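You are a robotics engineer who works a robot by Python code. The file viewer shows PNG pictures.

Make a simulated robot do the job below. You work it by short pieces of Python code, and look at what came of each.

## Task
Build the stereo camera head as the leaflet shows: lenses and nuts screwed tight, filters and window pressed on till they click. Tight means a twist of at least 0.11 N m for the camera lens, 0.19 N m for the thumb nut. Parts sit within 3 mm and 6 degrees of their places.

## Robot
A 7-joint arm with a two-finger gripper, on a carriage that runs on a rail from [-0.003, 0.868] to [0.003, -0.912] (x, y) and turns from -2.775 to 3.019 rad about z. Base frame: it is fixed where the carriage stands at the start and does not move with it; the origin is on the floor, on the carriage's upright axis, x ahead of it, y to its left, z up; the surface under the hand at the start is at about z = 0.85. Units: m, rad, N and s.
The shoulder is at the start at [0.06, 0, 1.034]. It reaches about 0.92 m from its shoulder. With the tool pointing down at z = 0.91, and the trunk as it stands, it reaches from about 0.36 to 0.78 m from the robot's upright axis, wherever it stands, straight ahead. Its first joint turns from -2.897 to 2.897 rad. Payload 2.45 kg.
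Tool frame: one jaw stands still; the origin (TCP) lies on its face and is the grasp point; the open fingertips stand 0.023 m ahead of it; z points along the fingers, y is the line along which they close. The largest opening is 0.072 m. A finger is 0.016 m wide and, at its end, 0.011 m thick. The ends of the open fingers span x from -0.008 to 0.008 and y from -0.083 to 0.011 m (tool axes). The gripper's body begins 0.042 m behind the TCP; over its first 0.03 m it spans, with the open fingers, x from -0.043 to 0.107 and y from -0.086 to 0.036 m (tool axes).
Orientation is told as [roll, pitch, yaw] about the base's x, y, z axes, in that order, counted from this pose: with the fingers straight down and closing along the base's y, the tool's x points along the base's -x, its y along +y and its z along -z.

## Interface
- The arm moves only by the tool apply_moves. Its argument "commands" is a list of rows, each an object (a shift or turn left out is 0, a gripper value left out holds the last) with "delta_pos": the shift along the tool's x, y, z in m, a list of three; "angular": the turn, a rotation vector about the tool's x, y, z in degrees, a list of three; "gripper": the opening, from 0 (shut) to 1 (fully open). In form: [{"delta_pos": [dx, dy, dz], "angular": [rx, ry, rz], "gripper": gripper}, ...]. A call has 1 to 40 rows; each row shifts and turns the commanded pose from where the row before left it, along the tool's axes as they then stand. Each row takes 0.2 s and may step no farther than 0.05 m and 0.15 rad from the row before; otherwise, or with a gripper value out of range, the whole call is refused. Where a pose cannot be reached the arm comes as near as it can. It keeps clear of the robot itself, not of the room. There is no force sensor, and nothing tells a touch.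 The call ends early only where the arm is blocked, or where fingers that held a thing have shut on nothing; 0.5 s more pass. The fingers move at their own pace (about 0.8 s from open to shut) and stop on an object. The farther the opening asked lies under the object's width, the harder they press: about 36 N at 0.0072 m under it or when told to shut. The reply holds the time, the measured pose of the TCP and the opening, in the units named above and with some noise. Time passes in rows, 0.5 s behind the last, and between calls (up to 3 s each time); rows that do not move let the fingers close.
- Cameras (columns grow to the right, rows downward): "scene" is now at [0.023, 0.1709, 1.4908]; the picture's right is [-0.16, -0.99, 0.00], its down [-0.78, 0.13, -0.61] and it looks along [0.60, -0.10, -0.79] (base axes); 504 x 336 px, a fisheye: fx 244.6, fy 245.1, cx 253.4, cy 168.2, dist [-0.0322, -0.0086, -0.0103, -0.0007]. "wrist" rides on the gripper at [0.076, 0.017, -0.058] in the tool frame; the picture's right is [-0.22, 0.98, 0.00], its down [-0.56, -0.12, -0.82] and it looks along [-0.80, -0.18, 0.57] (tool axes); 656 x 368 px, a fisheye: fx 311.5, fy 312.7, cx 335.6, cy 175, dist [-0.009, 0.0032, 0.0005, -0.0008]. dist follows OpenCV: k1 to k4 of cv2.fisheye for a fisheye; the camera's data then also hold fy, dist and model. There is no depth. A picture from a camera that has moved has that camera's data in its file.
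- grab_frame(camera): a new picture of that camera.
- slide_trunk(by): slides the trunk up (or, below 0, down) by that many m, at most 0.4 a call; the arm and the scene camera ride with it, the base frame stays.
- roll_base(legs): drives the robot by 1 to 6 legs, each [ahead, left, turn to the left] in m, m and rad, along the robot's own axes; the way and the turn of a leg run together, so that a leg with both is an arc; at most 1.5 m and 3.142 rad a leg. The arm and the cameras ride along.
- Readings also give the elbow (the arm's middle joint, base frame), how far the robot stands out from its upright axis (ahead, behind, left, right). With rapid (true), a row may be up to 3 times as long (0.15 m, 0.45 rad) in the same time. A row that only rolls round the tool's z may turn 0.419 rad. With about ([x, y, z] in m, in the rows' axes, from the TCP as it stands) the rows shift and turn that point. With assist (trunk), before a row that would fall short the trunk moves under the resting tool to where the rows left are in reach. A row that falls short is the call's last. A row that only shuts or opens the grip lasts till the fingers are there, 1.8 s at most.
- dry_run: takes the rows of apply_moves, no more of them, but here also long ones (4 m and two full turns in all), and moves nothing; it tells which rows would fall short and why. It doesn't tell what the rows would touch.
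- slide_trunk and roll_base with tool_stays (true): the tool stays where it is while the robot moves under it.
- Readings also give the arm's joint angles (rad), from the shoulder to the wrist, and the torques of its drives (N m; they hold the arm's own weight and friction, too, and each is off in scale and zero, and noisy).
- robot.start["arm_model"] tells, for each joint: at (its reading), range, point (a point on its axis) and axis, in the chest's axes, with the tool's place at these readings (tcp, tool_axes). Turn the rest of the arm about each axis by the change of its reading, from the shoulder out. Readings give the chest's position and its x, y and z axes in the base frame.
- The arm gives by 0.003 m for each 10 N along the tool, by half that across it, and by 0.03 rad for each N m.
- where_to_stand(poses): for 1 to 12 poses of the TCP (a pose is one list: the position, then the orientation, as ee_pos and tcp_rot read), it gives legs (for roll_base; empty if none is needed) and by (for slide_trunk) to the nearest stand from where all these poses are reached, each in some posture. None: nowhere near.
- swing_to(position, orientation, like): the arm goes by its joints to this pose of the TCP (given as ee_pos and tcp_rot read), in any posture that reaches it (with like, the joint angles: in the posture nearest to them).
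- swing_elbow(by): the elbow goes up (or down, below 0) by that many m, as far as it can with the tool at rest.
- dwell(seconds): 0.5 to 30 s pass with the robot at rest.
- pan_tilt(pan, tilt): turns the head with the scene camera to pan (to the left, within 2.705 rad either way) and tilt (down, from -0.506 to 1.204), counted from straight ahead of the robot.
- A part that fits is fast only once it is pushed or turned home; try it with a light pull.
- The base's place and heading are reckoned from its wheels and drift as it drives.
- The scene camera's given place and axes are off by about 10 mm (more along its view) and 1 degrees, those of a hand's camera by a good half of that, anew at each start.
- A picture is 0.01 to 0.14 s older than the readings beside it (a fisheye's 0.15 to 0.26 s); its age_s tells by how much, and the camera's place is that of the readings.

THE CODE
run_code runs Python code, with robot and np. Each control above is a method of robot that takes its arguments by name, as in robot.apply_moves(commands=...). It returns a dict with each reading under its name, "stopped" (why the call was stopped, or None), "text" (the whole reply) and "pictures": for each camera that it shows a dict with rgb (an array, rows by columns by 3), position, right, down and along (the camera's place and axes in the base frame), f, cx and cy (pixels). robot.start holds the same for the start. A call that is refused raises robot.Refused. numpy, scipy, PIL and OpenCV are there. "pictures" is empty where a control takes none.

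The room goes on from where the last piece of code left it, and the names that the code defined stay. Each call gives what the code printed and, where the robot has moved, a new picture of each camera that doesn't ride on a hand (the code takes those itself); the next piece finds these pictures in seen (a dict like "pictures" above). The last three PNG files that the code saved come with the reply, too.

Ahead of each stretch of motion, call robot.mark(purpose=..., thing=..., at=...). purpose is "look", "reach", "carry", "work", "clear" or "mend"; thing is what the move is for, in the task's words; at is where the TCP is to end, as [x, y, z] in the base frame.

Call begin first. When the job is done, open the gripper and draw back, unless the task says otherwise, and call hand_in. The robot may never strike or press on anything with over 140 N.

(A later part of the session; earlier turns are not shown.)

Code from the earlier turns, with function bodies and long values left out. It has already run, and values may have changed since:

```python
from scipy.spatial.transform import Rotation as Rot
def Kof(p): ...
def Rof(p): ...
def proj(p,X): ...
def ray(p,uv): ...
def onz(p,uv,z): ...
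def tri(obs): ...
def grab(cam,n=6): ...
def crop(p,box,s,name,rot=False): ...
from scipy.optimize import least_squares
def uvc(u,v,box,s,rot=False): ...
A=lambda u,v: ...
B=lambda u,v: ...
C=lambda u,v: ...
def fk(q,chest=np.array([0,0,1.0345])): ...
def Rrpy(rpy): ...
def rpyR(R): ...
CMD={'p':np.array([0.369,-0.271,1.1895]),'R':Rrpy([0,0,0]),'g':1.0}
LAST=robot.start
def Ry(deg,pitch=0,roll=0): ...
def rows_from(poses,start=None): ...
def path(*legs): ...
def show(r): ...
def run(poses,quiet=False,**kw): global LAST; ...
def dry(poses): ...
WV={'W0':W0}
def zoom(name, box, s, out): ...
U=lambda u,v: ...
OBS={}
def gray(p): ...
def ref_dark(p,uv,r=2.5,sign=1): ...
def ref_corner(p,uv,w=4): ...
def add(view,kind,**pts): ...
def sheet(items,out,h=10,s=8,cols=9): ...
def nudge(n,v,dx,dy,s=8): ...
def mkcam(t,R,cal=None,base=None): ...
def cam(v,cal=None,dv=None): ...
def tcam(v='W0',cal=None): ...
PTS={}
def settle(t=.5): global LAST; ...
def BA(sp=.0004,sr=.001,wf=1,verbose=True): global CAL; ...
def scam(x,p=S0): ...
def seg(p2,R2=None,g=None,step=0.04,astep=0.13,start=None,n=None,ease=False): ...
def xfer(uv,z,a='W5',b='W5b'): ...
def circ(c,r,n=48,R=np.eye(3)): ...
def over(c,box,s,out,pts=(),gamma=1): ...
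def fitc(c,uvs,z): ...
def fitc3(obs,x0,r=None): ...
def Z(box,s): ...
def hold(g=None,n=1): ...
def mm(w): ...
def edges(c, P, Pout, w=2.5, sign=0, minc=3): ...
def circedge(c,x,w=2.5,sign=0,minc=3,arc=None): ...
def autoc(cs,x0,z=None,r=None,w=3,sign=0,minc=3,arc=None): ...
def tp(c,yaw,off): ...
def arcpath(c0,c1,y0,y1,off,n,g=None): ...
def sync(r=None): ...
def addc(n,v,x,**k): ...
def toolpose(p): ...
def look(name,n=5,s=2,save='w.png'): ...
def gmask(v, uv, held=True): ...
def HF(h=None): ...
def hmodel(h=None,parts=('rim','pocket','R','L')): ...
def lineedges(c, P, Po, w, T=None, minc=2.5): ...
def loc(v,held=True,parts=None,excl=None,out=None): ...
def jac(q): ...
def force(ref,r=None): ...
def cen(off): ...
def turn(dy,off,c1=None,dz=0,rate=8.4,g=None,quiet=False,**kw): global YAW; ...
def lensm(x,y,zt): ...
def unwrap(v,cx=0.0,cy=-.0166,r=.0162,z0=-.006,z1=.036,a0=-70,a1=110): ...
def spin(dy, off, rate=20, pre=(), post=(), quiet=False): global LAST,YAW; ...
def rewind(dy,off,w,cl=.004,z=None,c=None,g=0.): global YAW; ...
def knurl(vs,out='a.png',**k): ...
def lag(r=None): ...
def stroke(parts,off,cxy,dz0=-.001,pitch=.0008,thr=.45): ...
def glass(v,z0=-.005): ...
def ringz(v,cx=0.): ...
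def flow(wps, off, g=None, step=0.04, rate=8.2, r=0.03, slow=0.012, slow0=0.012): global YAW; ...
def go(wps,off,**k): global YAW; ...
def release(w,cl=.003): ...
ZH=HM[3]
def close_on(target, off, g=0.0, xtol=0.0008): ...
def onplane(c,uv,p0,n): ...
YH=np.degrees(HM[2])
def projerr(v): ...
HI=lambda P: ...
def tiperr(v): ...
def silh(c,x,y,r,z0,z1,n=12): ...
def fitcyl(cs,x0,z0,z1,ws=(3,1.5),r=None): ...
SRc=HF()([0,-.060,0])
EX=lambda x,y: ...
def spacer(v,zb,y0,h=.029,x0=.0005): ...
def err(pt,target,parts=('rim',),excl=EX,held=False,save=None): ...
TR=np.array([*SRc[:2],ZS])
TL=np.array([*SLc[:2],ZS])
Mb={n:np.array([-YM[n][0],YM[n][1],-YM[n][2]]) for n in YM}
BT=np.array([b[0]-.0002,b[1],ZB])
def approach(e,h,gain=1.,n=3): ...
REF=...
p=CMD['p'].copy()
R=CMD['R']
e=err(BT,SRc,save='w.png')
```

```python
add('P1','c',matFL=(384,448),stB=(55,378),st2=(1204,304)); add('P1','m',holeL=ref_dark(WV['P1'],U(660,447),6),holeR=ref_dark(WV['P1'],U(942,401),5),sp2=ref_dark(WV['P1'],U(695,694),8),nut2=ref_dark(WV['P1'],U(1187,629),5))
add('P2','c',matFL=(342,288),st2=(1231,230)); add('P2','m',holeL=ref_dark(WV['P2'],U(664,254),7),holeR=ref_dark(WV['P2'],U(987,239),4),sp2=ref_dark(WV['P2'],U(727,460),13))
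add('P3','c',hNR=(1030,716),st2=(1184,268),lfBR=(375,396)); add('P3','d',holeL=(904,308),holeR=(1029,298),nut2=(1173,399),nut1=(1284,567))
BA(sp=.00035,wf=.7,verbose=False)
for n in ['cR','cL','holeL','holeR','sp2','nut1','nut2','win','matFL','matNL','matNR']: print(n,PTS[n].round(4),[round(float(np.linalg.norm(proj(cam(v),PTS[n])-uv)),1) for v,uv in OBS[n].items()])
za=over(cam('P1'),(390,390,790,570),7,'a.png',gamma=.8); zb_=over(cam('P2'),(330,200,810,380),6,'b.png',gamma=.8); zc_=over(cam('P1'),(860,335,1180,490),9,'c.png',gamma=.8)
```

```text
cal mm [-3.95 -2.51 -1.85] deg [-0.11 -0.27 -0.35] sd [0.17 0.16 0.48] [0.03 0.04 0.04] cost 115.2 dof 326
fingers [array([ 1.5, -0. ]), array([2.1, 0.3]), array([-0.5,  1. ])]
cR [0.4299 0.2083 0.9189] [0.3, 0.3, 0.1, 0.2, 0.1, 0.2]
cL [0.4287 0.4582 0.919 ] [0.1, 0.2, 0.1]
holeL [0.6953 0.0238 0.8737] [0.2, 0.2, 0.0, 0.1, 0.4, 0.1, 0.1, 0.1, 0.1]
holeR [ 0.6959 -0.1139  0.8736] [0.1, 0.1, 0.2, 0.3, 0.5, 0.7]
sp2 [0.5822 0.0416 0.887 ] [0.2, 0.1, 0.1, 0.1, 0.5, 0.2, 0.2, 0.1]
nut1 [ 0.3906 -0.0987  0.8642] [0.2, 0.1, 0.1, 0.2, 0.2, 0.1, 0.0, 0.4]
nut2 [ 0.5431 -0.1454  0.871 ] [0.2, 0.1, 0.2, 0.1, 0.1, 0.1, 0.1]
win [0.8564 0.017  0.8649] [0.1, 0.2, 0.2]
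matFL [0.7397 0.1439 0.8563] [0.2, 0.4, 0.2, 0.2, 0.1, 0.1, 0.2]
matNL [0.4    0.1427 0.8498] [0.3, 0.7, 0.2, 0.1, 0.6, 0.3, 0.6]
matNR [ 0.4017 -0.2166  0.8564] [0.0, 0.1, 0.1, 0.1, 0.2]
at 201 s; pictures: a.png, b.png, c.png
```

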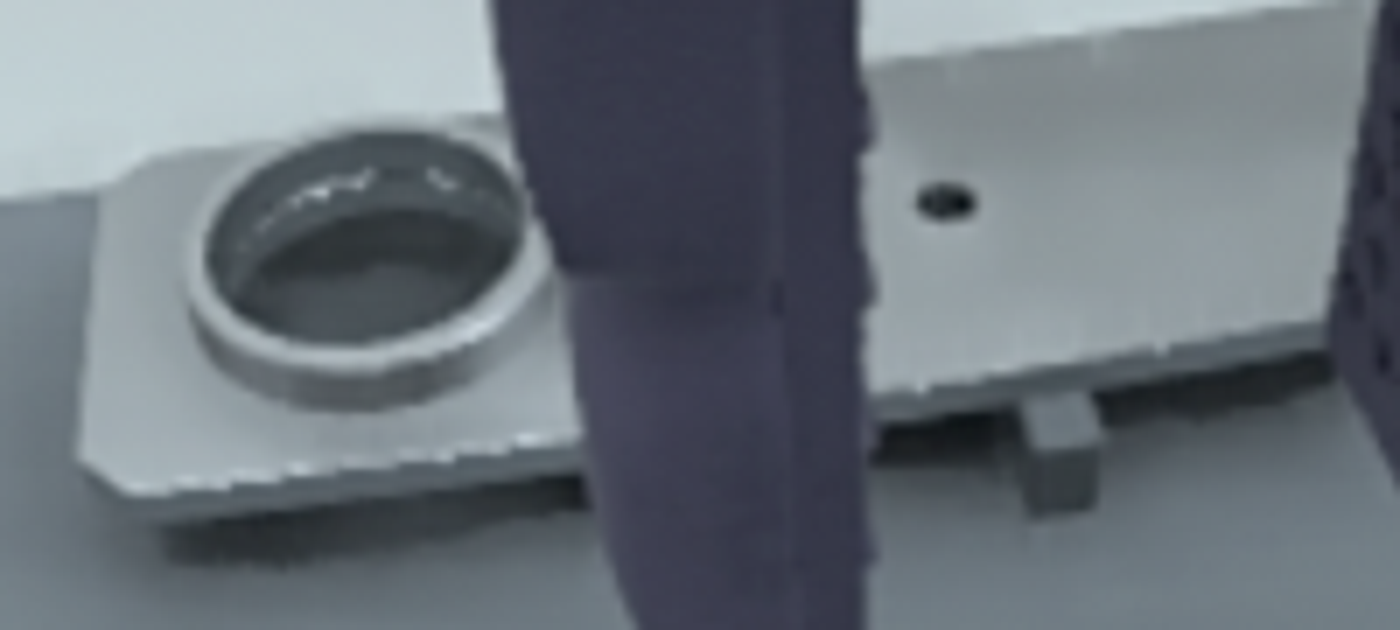

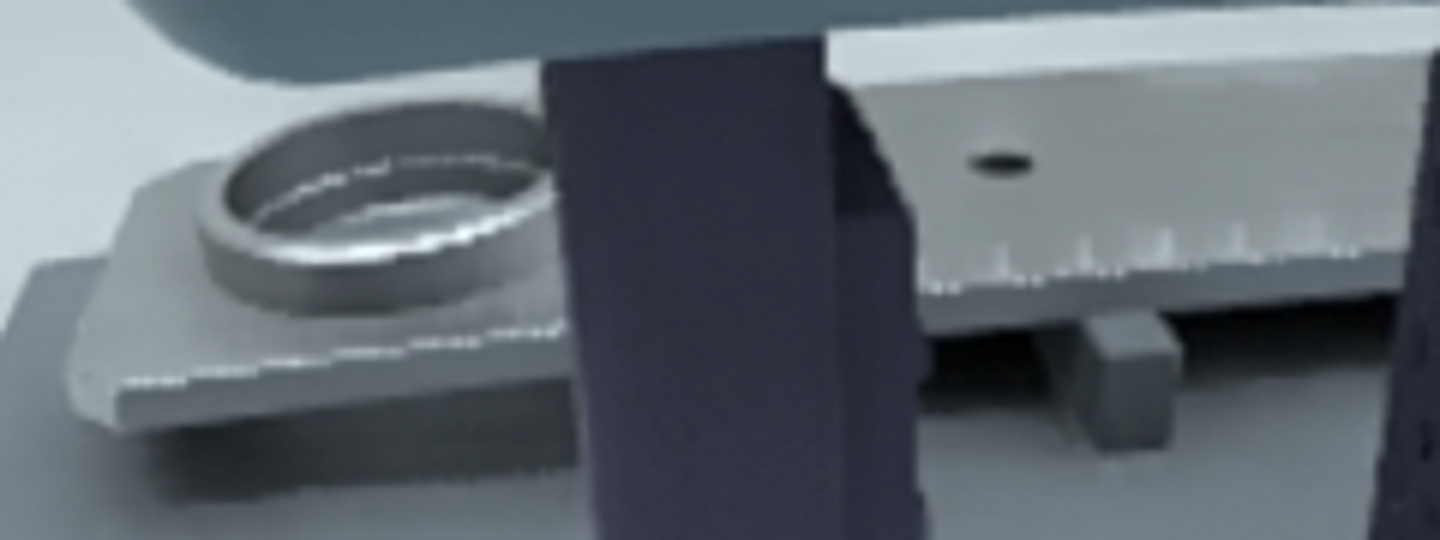

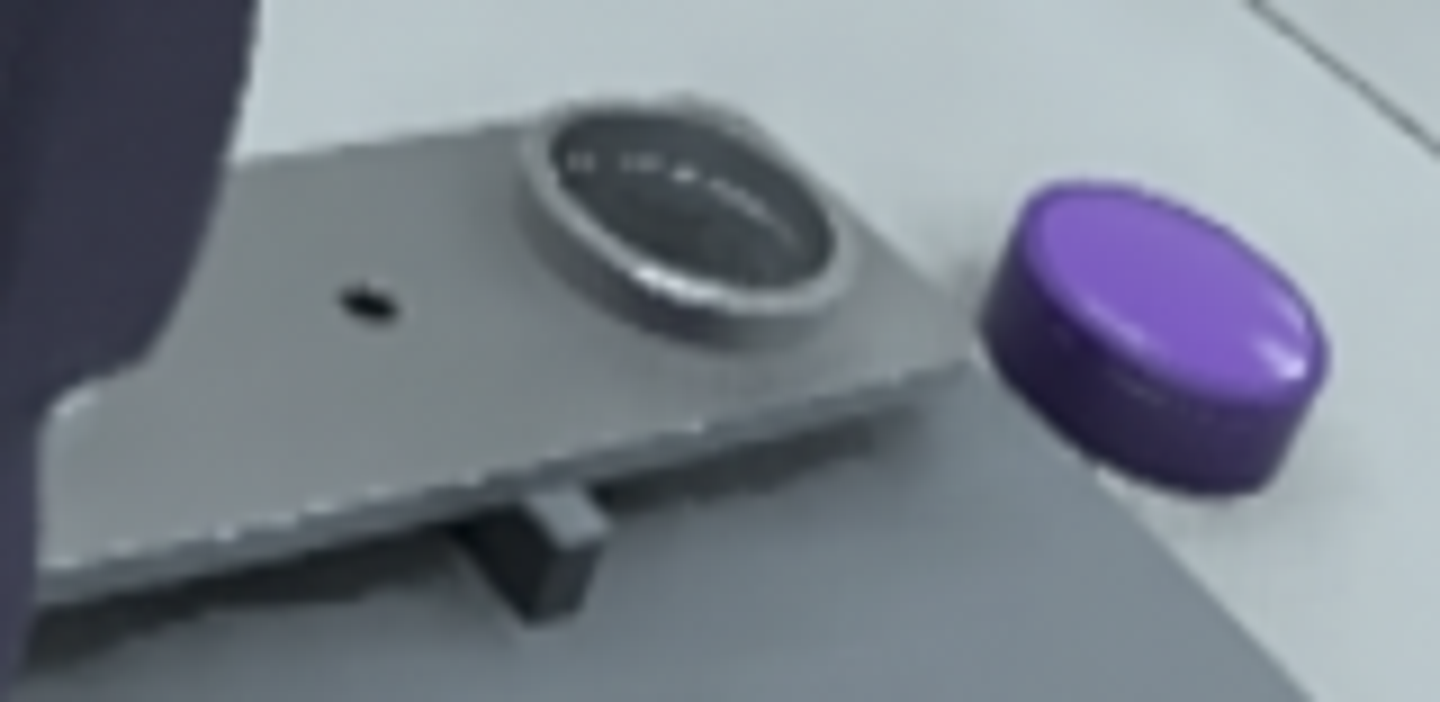

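```python
ZP=.8737; c1=cam('P1'); c2=cam('P2')
print('edges',onz(c1,np.array([za(*q) for q in [(135,495),(80,457),(100,185),(150,158),(920,390),(1300,322),(900,62),(1300,8)]]),ZP).round(4))
print('right',onz(c1,np.array([zc_(*q) for q in [(60,566),(900,378),(968,355),(260,160),(500,122)]]),ZP).round(4))
print('thick',onplane(c2,[zb_(1300,255),zb_(1300,298),zb_(120,388),zb_(120,432)],[.6955-.028,0,0],np.array([1.,0,0])).round(4))
print('bars',onz(c1,np.array([za(1032,518),za(1095,510),zc_(530,627),zc_(580,612)]),.8563).round(4))
f=fitc(c1,[za(*q) for q in [(205,262),(390,131),(528,210),(340,344)]],ZP+.006); print(f); cA=autoc([c1,c2],f[:4],sign=1,arc=[(0,200)])
f=fitc(c1,[zc_(*q) for q in [(552,150),(640,110),(837,238),(760,290)]],cA[2]); cB=autoc([c1,c2],f[:4],sign=1)
print('outer',fitc(c1,[za(*q) for q in [(186,275),(340,368),(551,240),(470,330)]],cA[2]))
autoc([c1],[*PTS['holeL'],.0033],z=ZP,w=1.5)
cW=autoc([cam('W0'),cam('W14'),cam('P3'),cam('W37')],[.6957,-.061,cA[2],.012],z=cA[2],sign=1,w=2)
F1=autoc([c1,c2],[.612,-.091,.870,.0225],w=3); 
over(c1,(920,480,1080,630),10,'a.png',[circ(F1[:3],F1[3]),circ([*F1[:2],.8563],.0235)],gamma=.8)
over(cam('W37'),(0,160,420,340),7,'b.png',[circ(cW[:3],cW[3]),circ(cB[:3],cB[3]),circ([*F1[:2],.8563],.0235)],gamma=.8);
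```

```text
edges [[ 0.6667  0.1153  0.8737]
 [ 0.673   0.1216  0.8737]
 [ 0.7181  0.1223  0.8737]
 [ 0.7222  0.1162  0.8737]
 [ 0.6668  0.0335  0.8737]
 [ 0.6674 -0.0087  0.8737]
 [ 0.7223  0.0233  0.8737]
 [ 0.7223 -0.0297  0.8737]]
right [[ 0.6678 -0.0586  0.8737]
 [ 0.6675 -0.1742  0.8737]
 [ 0.6684 -0.1878  0.8737]
 [ 0.723  -0.1173  0.8737]
 [ 0.7237 -0.1549  0.8737]]
thick [[ 6.675e-01  2.000e-04  8.737e-01]
 [ 6.675e-01 -3.000e-04  8.689e-01]
 [ 6.675e-01  1.152e-01  8.734e-01]
 [ 6.675e-01  1.163e-01  8.688e-01]]
bars [[ 0.6617  0.0221  0.8563]
 [ 0.6613  0.0151  0.8563]
 [ 0.6619 -0.1191  0.8563]
 [ 0.6621 -0.1264  0.8563]]
[6.9649e-01 8.9110e-02 8.7970e-01 1.7930e-02 2.5000e-04]
circle [0.69494 0.08889 0.88099 0.01808] n [34, 34] mad mm 0.131
circle [ 0.69509 -0.16016  0.88156  0.01799] n [60, 59] mad mm 0.283
outer [6.9459e-01 8.8880e-02 8.8099e-01 2.0410e-02 2.3000e-04]
circle [0.69539 0.02401 0.8737  0.00335] n [60] mad mm 0.078
circle [ 0.69628 -0.06112  0.88099  0.01139] n [60, 60, 60, 60] mad mm 0.504
circle [ 0.60967 -0.08983  0.87274  0.02366] n [60, 60] mad mm 0.271
at 201 s; pictures: a.png, b.png
```

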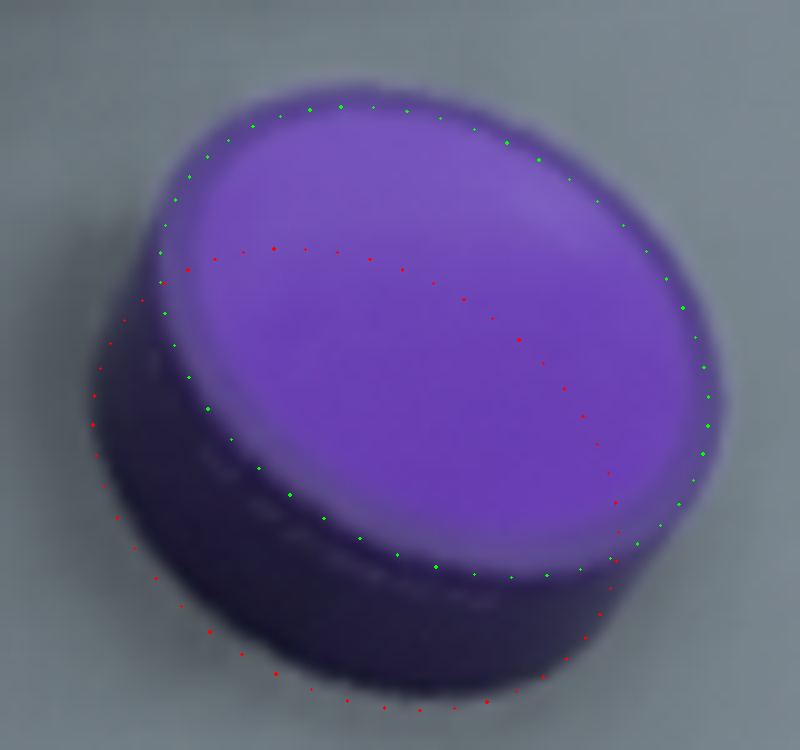

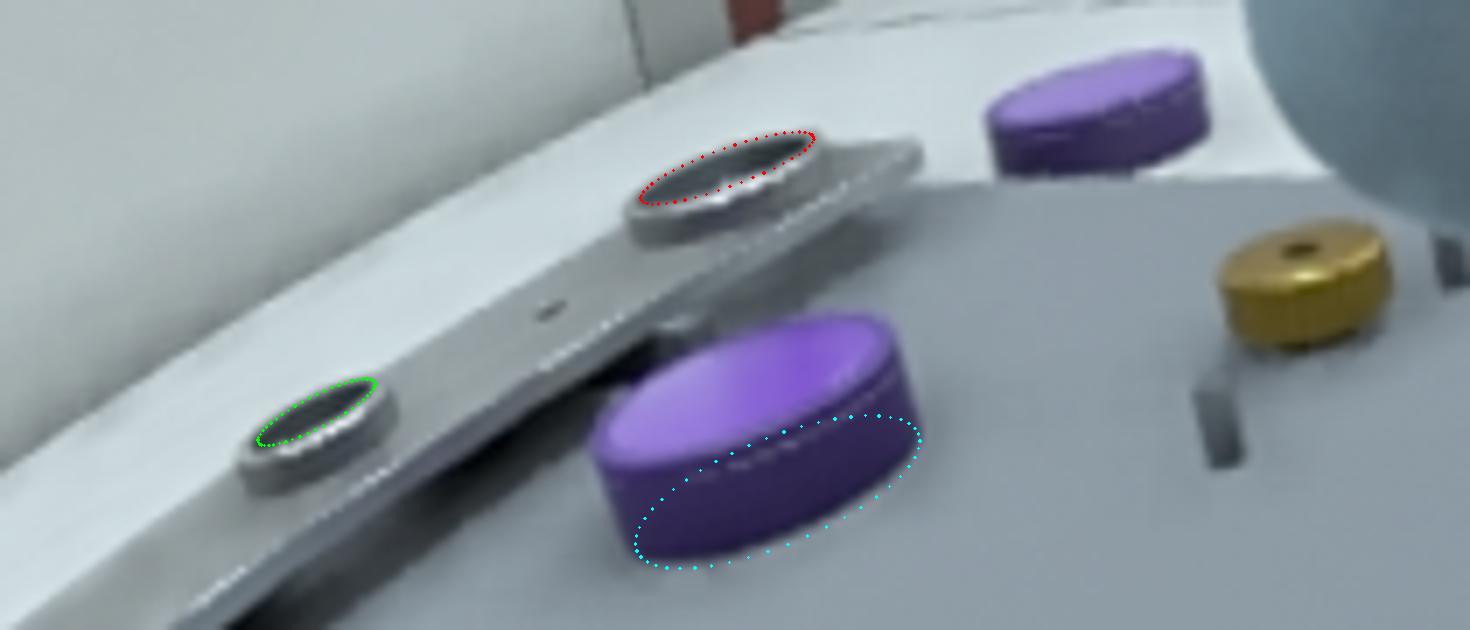

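```python
robot.mark(purpose='clear',thing='second spacer',at=[*CMD['p'][:2],1.01])
p=CMD['p'].copy(); R=CMD['R']; run([(p+[0,0,.001],R,None),(p+[0,0,.001],R,mm(21)),(p+[0,.003,.003],R,None)],quiet=True)
PLc=np.array([.6951,-.036]); QO=np.array([0,-.028,0]); QOo=QO+[0,-.007,0]; YP0=-89.8
robot.mark(purpose='reach',thing='front plate',at=tp([*PLc,.8867],YP0,QO)[0].tolist())
c=cen(QOo); P=flow([([c[0],c[1],1.025],0),([*PLc,.975],YP0-.3),([*PLc,.925],YP0-.3)],QOo); P=[(p,R,1. if i>4 else None) for i,(p,R,_) in enumerate(P)]
d=dry(P+seg(P[-1][0]+[0,0,-.04],start=P[-1]))
if 'every row' in d['text']:
    run(P,quiet=True); YAW=YP0-.3; settle(); look('P4'); c=cam('P4')
    z1=over(c,(540,200,1040,736),4,'b.png',[circ(PTS['holeR'],.0033,16),circ([.6955,-.061,.881],.0115),[[.6951+s*.028,y,ZP] for s in(-1,1) for y in np.arange(-.19,0,.005)]],gamma=.8)
```

```text
every row is in reach
t 206.7 pos [0.7309, -0.0339, 0.9246] rpy [  0.1   0.  -89.8] w 0.0719 | err mm [ 0.8  2.2 -0.4] deg [ 0.   -0.06  0.32] | stopped None
   q [0.213, 1.038, 0.38, 1.023, -0.74, 1.344, 1.332] tau [0.12, -19.75, 3.85, -6.31, -0.02, 0.21, 0.17]
at 207 s; pictures: scene, w.png, b.png
```

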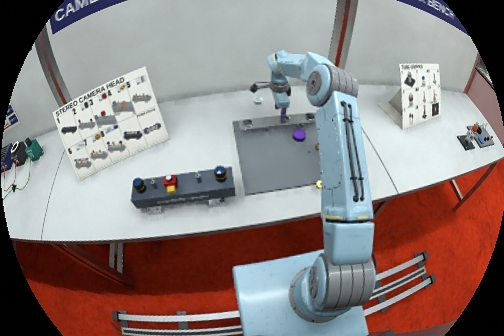

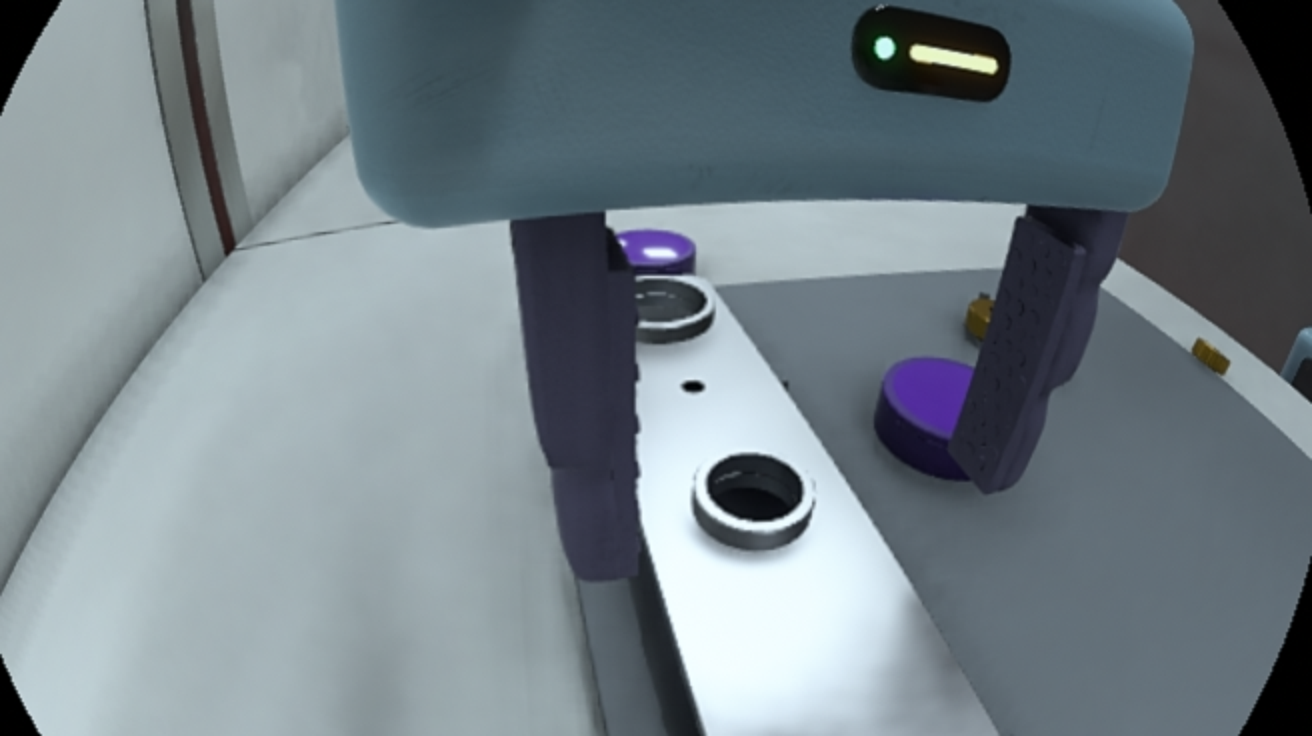

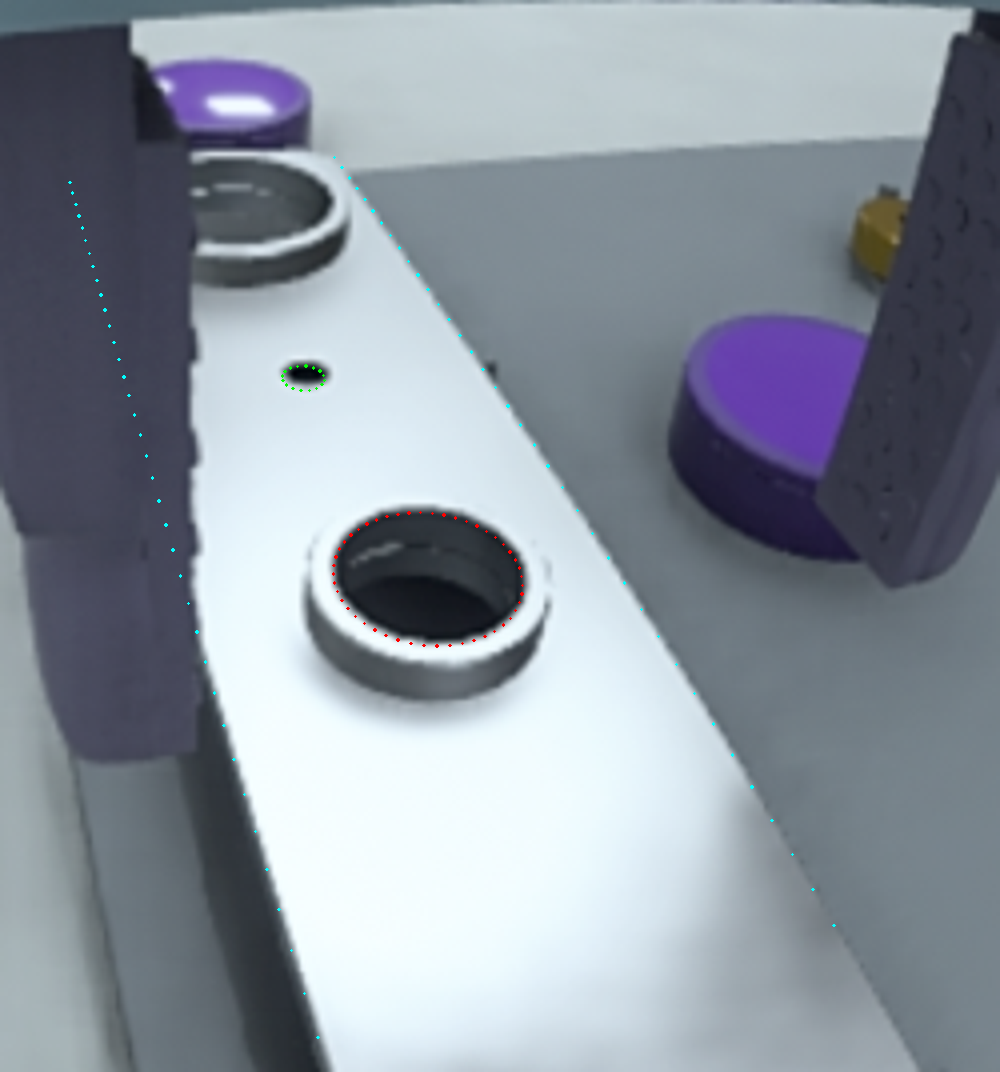

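```python
PLc=np.array([.6951,-.0365])
run(seg(CMD['p']+[-.0005,-.002,-.038],step=.014,ease=True))
close_on([*PLc,.8867],QO+[0,-.0003,0]); settle(); look('P5')
z1=over(tcam('P5'),(540,190,1140,736),4,'b.png',gamma=.9)
```

```text
t 207.9 pos [0.7318, -0.0342, 0.8864] rpy [  0.1   0.  -89.8] w 0.0719 | err mm [ 2.2  3.9 -0.6] deg [ 0.   -0.06  0.32] | stopped None
   q [0.213, 1.087, 0.37, 1.04, -0.724, 1.264, 1.365] tau [-0.03, -19.95, 3.61, -6.39, 0.0, 0.27, 0.07]
shift [-2.4 -8.4 -0.3]
t 209.5 pos [0.7217, -0.0366, 0.8882] rpy [  0.1  -0.2 -89.6] w 0.0552 | err mm [0.5 3.8 0.9] deg [-0.17 -0.12  0.55] | stopped None
   q [0.241, 1.065, 0.403, 1.105, -0.749, 1.227, 1.403] tau [0.47, -19.58, 4.76, -6.47, 0.08, 0.29, 0.11]
t 210.0 pos [0.7217, -0.0367, 0.8882] rpy [  0.1  -0.1 -89.7] w 0.0552 | err mm [0.5 3.7 0.9] deg [-0.11 -0.11  0.43] | stopped None
   q [0.241, 1.065, 0.403, 1.105, -0.747, 1.227, 1.403] tau [-0.2, -19.51, 3.74, -6.27, -0.08, 0.13, 0.19]
at 210 s; pictures: scene, w.png, b.png
```

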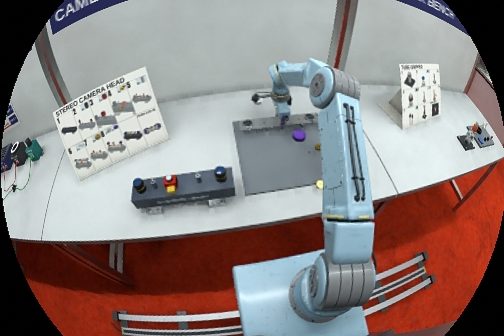

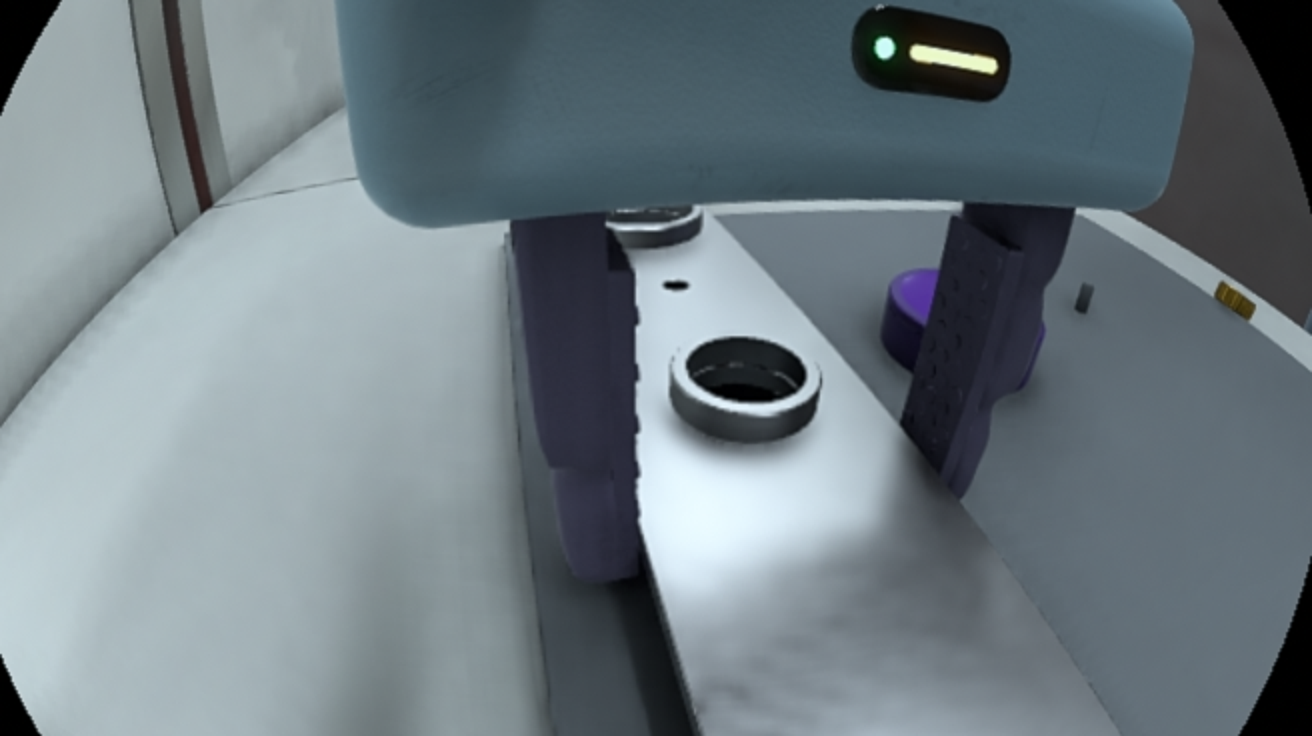

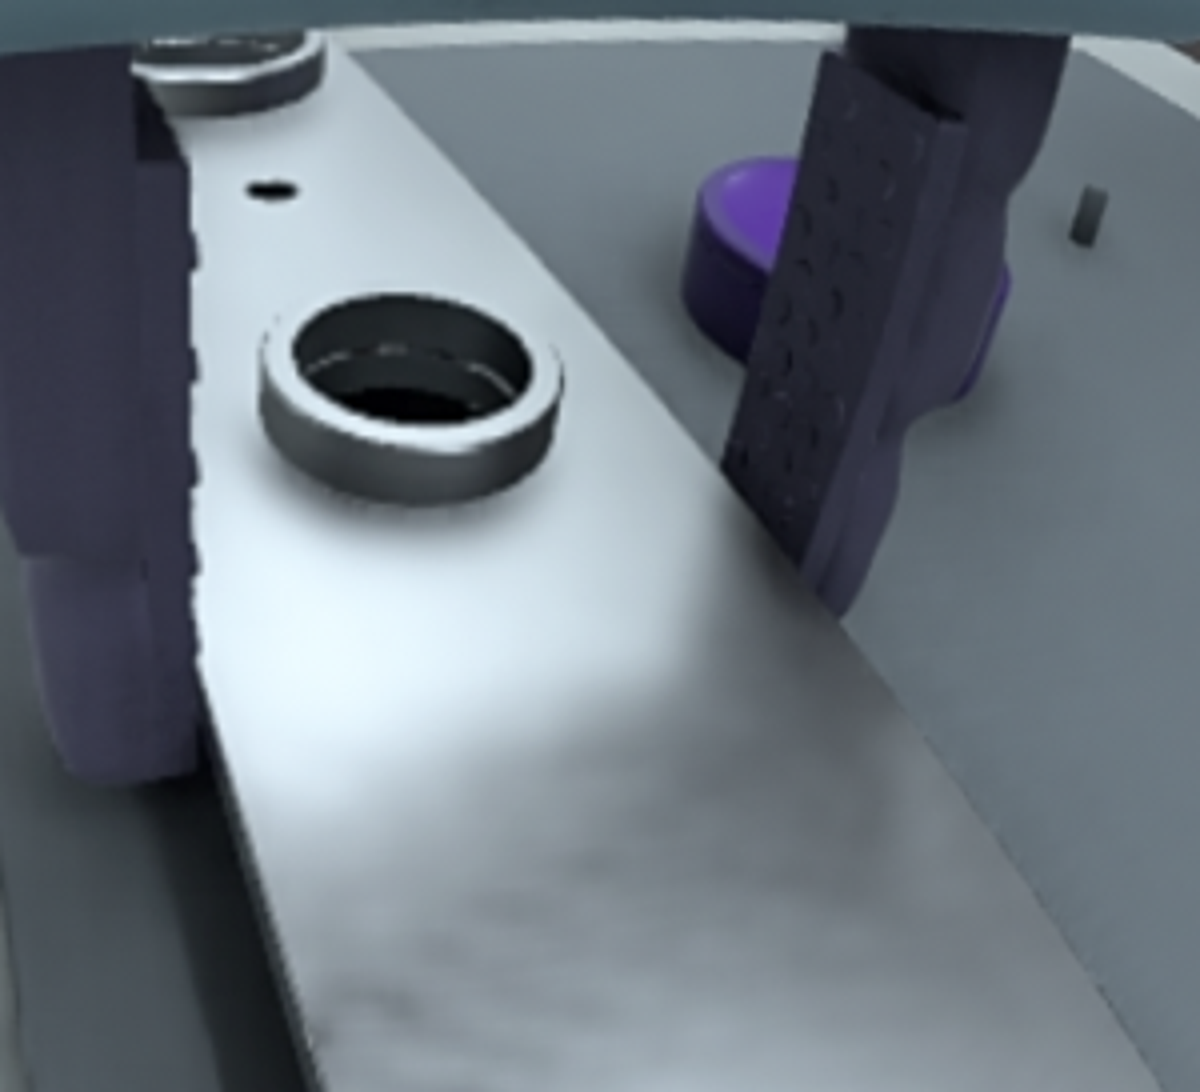

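```python
HC=HF()([0,0,0]); YP1=90+YH
robot.mark(purpose='carry',thing='front plate',at=tp([*HC[:2],ZH+.0495],YP1,QO)[0].tolist())
c=cen(QO); wp=[([c[0],c[1],.975],YAW),([.55,.13,1.03],40),([*HC[:2],1.035],YP1),([*HC[:2],1.005],YP1)]
P=flow(wp,QO,step=.03,rate=7.5,slow0=.005,slow=.006); d=dry(P)
if 'every row' in d['text']:
    run(P,quiet=True); YAW=YP1; settle(); look('P6')
    over(cam('P6'),(0,0,1312,736),2,'w.png',[hmodel(parts=['rim'])[0]]);
```

```text
every row is in reach
t 217.3 pos [0.3998, 0.3345, 1.0052] rpy [-0.1 -0.1 90.5] w 0.0552 | err mm [-1.6  1.3  0.2] deg [ 0.06 -0.11  0.36] | stopped None
   q [-0.042, 0.724, 1.101, 1.862, -1.094, 1.229, -0.461] tau [0.19, -13.55, 8.96, -5.73, -0.23, -0.11, 0.08]
at 217 s; pictures: scene, w.png
```

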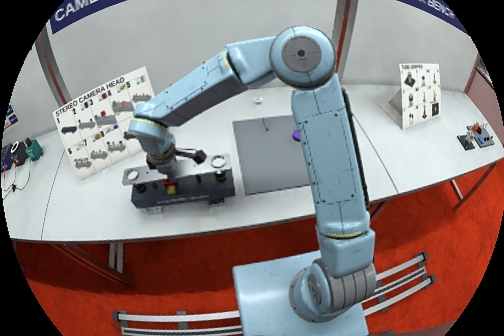

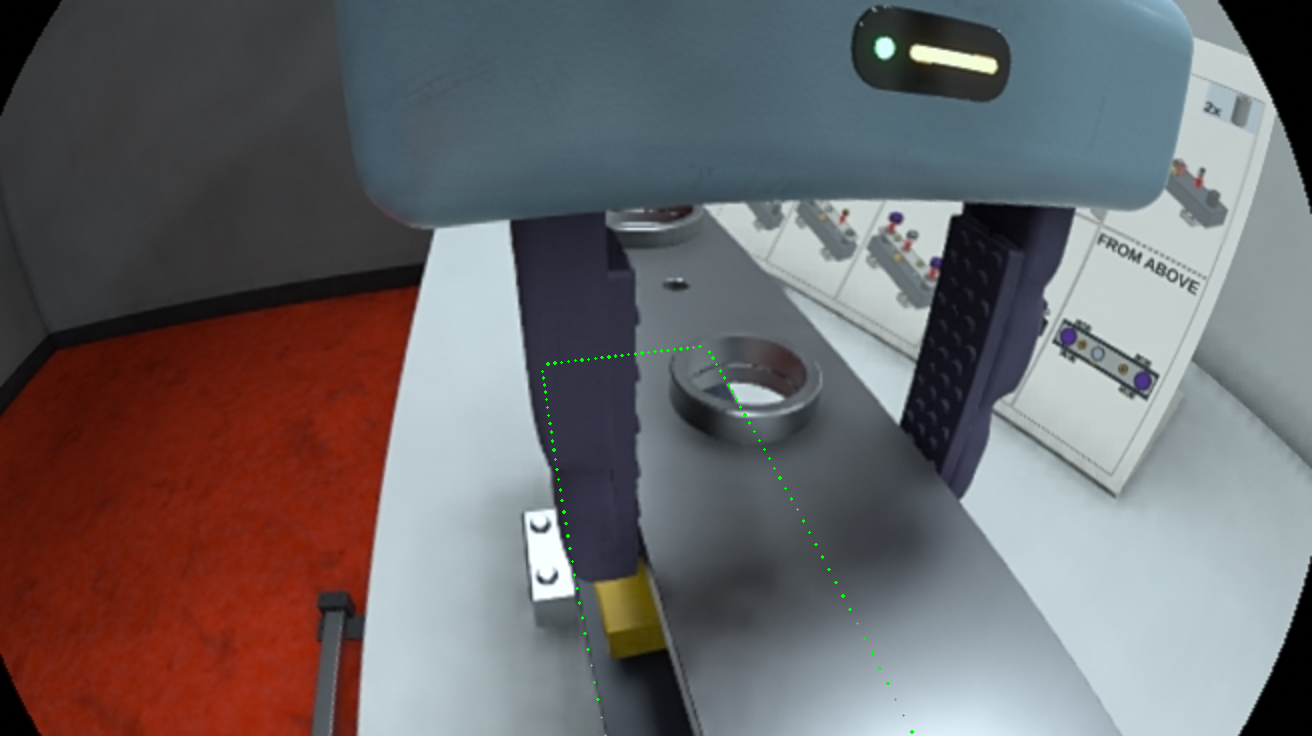

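```python
def platemodel(x):
    # plate frame: origin top centre, axes as the tool's
    P=[];N=[]
    for a in list(np.arange(-.11,-.014,.004))+list(np.arange(.018,.045,.002)): P.append([a,-.028,0]);N.append([0,-1,0])
    for a in np.arange(.014,.038,.0015): P.append([a,.028,0]);N.append([0,1,0])
    for a in np.arange(36)*np.pi/18: P.append([-.025+x[6]*np.cos(a),x[6]*np.sin(a),-x[7]]);N.append([np.cos(a),np.sin(a),0])
    for a in np.arange(16)*np.pi/8: P.append([-.078+.0034*np.cos(a),.0034*np.sin(a),0]);N.append([np.cos(a),np.sin(a),0])
    Rm=Rot.from_rotvec(x[3:6]); P=np.array(P); return Rm.apply(P)+x[:3],Rm.apply(P+1e-4*np.array(N))+x[:3]
def fitplate(v,x0):
    tc=tcam(v); x=np.array(x0,float)
    for w in (2.5,1.3):
        P,Po=platemodel(x); uv,n,ok=lineedges(tc,P,Po,w)
        s=least_squares(lambda y:np.r_[((proj(tc,platemodel(y)[0])-uv)*n).sum(1)[ok],(y[2]-.0147)/.001,y[3]/.01,y[4]/.006,(y[7]-.007)/.0005],x,loss='soft_l1',f_scale=.3,x_scale=1e-3); x=s.x
    print(v,(x[:3]*1e3).round(2),np.degrees(x[3:6]).round(2),(x[6:]*1e3).round(2),ok.sum(),round(float(np.median(abs(s.fun))),2)); return x
print(cam('P5')['t'][2]-ZP)
X5=fitplate('P5',[0,-.028,.0147,0,0,0,.0115,.007]); X6=fitplate('P6',X5)
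def plerr(v,X=None):
    X=X5 if X is None else X
    c=loc(v,parts=['rim'],held=False,excl=lambda x,y:(x>630)); Rm=Rot.from_rotvec(X[3:6])
    eL=c['t']+c['R']@(Rm.apply([-.078,0,.005])+X[:3])-TL; eR=c['t']+c['R']@(Rm.apply([.060,0,.005])+X[:3])-TR
    ya=np.degrees(-(eL[0]-eR[0])/.138); print('eL',(eL*1e3).round(2),'eR',(eR*1e3).round(2),'yaw err',round(ya,2)); return (eL+eR)/2,ya
e,ya=plerr('P6'); plerr('P6',X6)
over(tcam('P6'),(540,190,1140,736),4,'b.png',[platemodel(X5)[0]],gamma=.8)
SP=HF()(Rot.from_rotvec(np.radians([-.6,-2,.9])).apply([Mb[n] for n in ['tNL','tNR','bNR']])+[-.0244,.0239,.0176])
za=over(cam('W39'),(295,610,510,725),8,'a.png'); zc_=over(cam('P6'),(500,490,700,700),9,'c.png',[SP,hmodel(parts=['rim'])[0]]);
```

```text
0.014046301288269114
P5 [  0.4  -28.62  13.83] [0.09 0.02 0.15] [11.92  7.07] 103 0.11
P6 [  1.57 -28.34  13.33] [ 0.15  0.03 -0.05] [11.94  7.35] 104 0.12
loc P6 n 8 mad 0.13 dv [0.04 0.   0.  ] t [0.4006 0.3338 1.0055] t-cmd [-0.79  0.61  0.47]
eL [-0.43  0.39 20.62] eR [ 0.11  0.39 20.67] yaw err 0.22
loc P6 n 8 mad 0.13 dv [0.04 0.   0.  ] t [0.4006 0.3338 1.0055] t-cmd [-0.79  0.61  0.47]
eL [-0.96 -0.78 21.11] eR [ 0.04 -0.78 21.18] yaw err 0.42
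at 217 s; pictures: b.png, a.png, c.png
```

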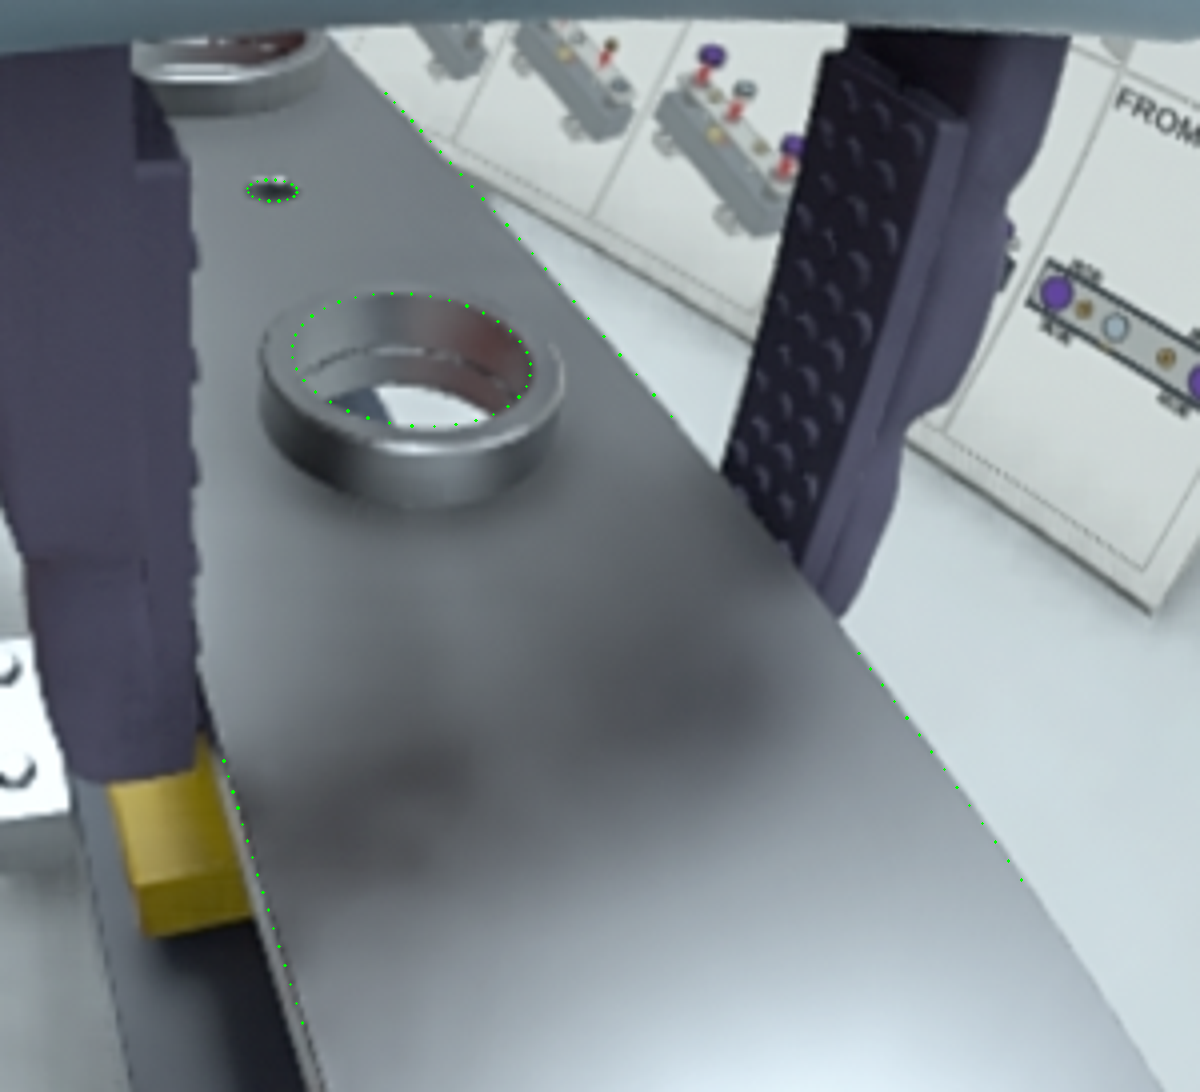

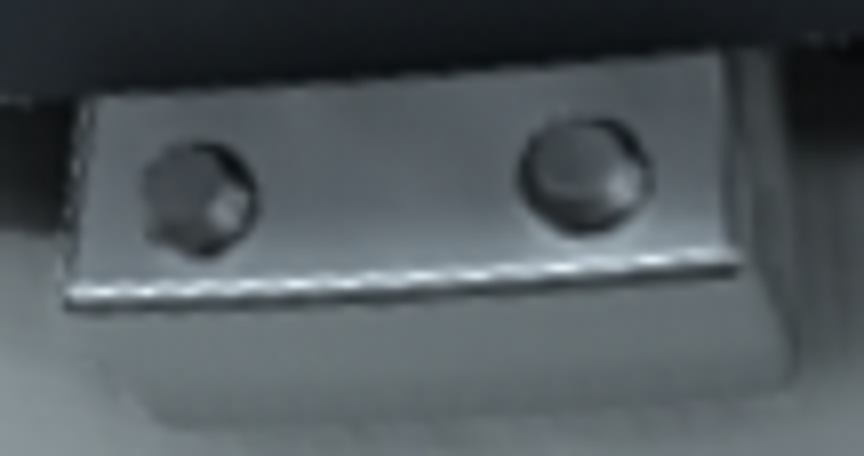

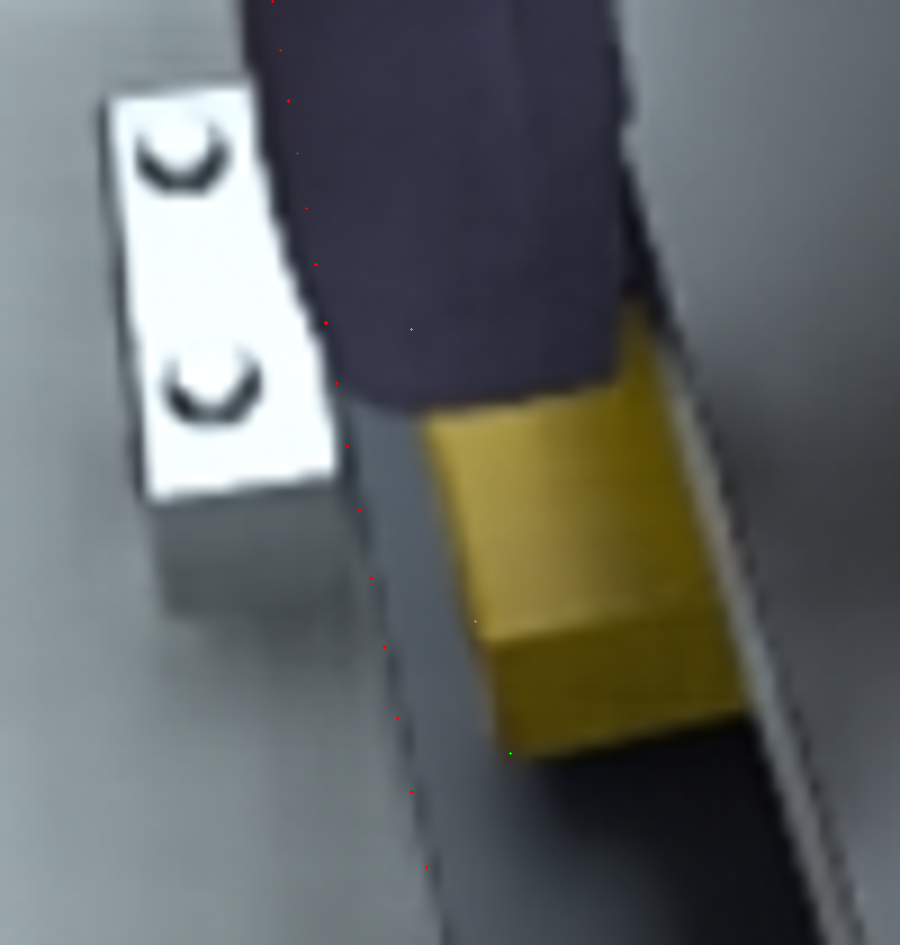

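```python
FT=onz(cam('W39'),np.array([za(68,295),za(738,256)]),.8685); print(FT,onz(cam('P6'),np.array([zc_(108,95),zc_(148,500)]),.8685))
c=cen(QO); y0=YAW; YAW-=.2
P=[(*tp(c+[0,-.0003,dz],YAW,QO),None) for dz in (-.004,-.010,-.015,-.018)]
run(P,quiet=True); settle(); look('P7',save=None); e,ya=plerr('P7')
zc_=over(cam('P7'),(490,250,760,700),5,'c.png',[SP,hmodel(parts=['rim'])[0],FT]);
```

```text
[[0.37552423 0.45672249 0.8685    ]
 [0.37565666 0.40892443 0.8685    ]] [[0.3757391  0.45658649 0.8685    ]
 [0.37558081 0.40742338 0.8685    ]]
t 218.9 pos [0.3997, 0.3347, 0.9893] rpy [ 0.   0.  90.1] w 0.0552 | err mm [-1.7  1.7  2.3] deg [0.  0.  0.1] | stopped None
   q [-0.056, 0.747, 1.075, 1.881, -1.11, 1.187, -0.417] tau [0.53, -13.58, 9.17, -5.33, -0.29, -0.14, 0.15]
loc P7 n 8 mad 0.16 dv [0.35 0.   0.01] t [0.4008 0.3338 0.9887] t-cmd [-0.52  0.78  1.66]
eL [0.45 0.12 3.75] eR [-0.18  0.12  3.79] yaw err -0.26
at 219 s; pictures: scene, c.png
```

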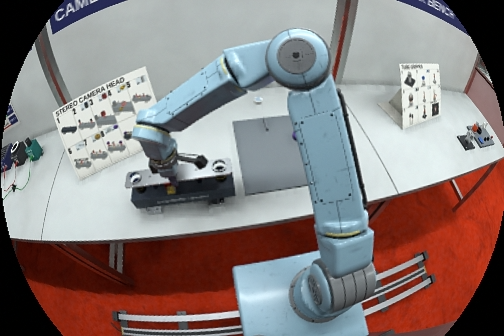

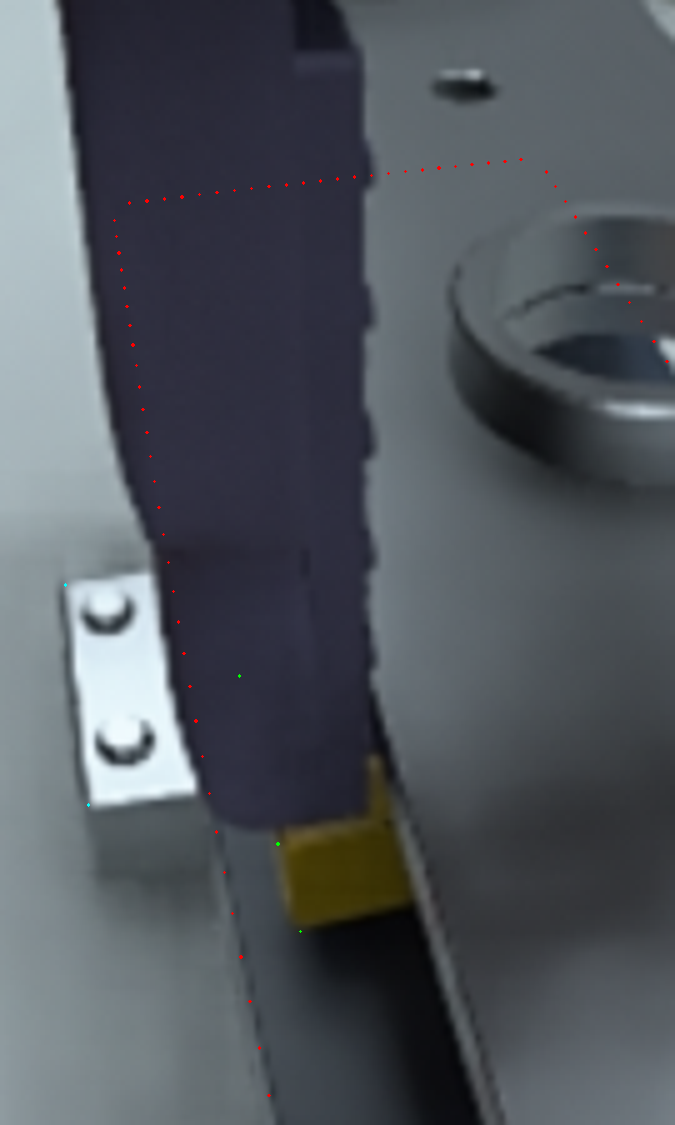

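```python
REF=LAST; c=cen(QO); YAW+=.1
run([(*tp(c+[0,0,dz],YAW,QO),None) for dz in (-.002,-.004,-.006,-.0085)],quiet=True); settle(); print(force(REF)); look('P8',save=None); e,ya=plerr('P8'); X8=fitplate('P8',X6)
over(tcam('P8'),(540,190,1140,736),4,'b.png',[platemodel(X5)[0]],gamma=.8);
```

```text
t 220.6 pos [0.4008, 0.3355, 0.9797] rpy [-0.1 -0.2 90.2] w 0.0552 | err mm [-0.6  2.6  1.2] deg [ 0.17 -0.06  0.12] | stopped None
   q [-0.061, 0.759, 1.065, 1.89, -1.119, 1.166, -0.401] tau [0.41, -13.92, 9.13, -5.0, -0.22, -0.1, 0.12]
[-0.5 -0.3  0. ]
loc P8 n 7 mad 0.22 dv [-0.02 -0.   -0.  ] t [0.4008 0.3346 0.9797] t-cmd [-0.56  1.7   1.21]
eL [ 0.21  1.12 -5.  ] eR [-0.03  1.12 -5.28] yaw err -0.1
P8 [  1.14 -28.4   13.38] [0.09 0.15 0.07] [12.04  7.17] 106 0.1
at 221 s; pictures: scene, b.png
```

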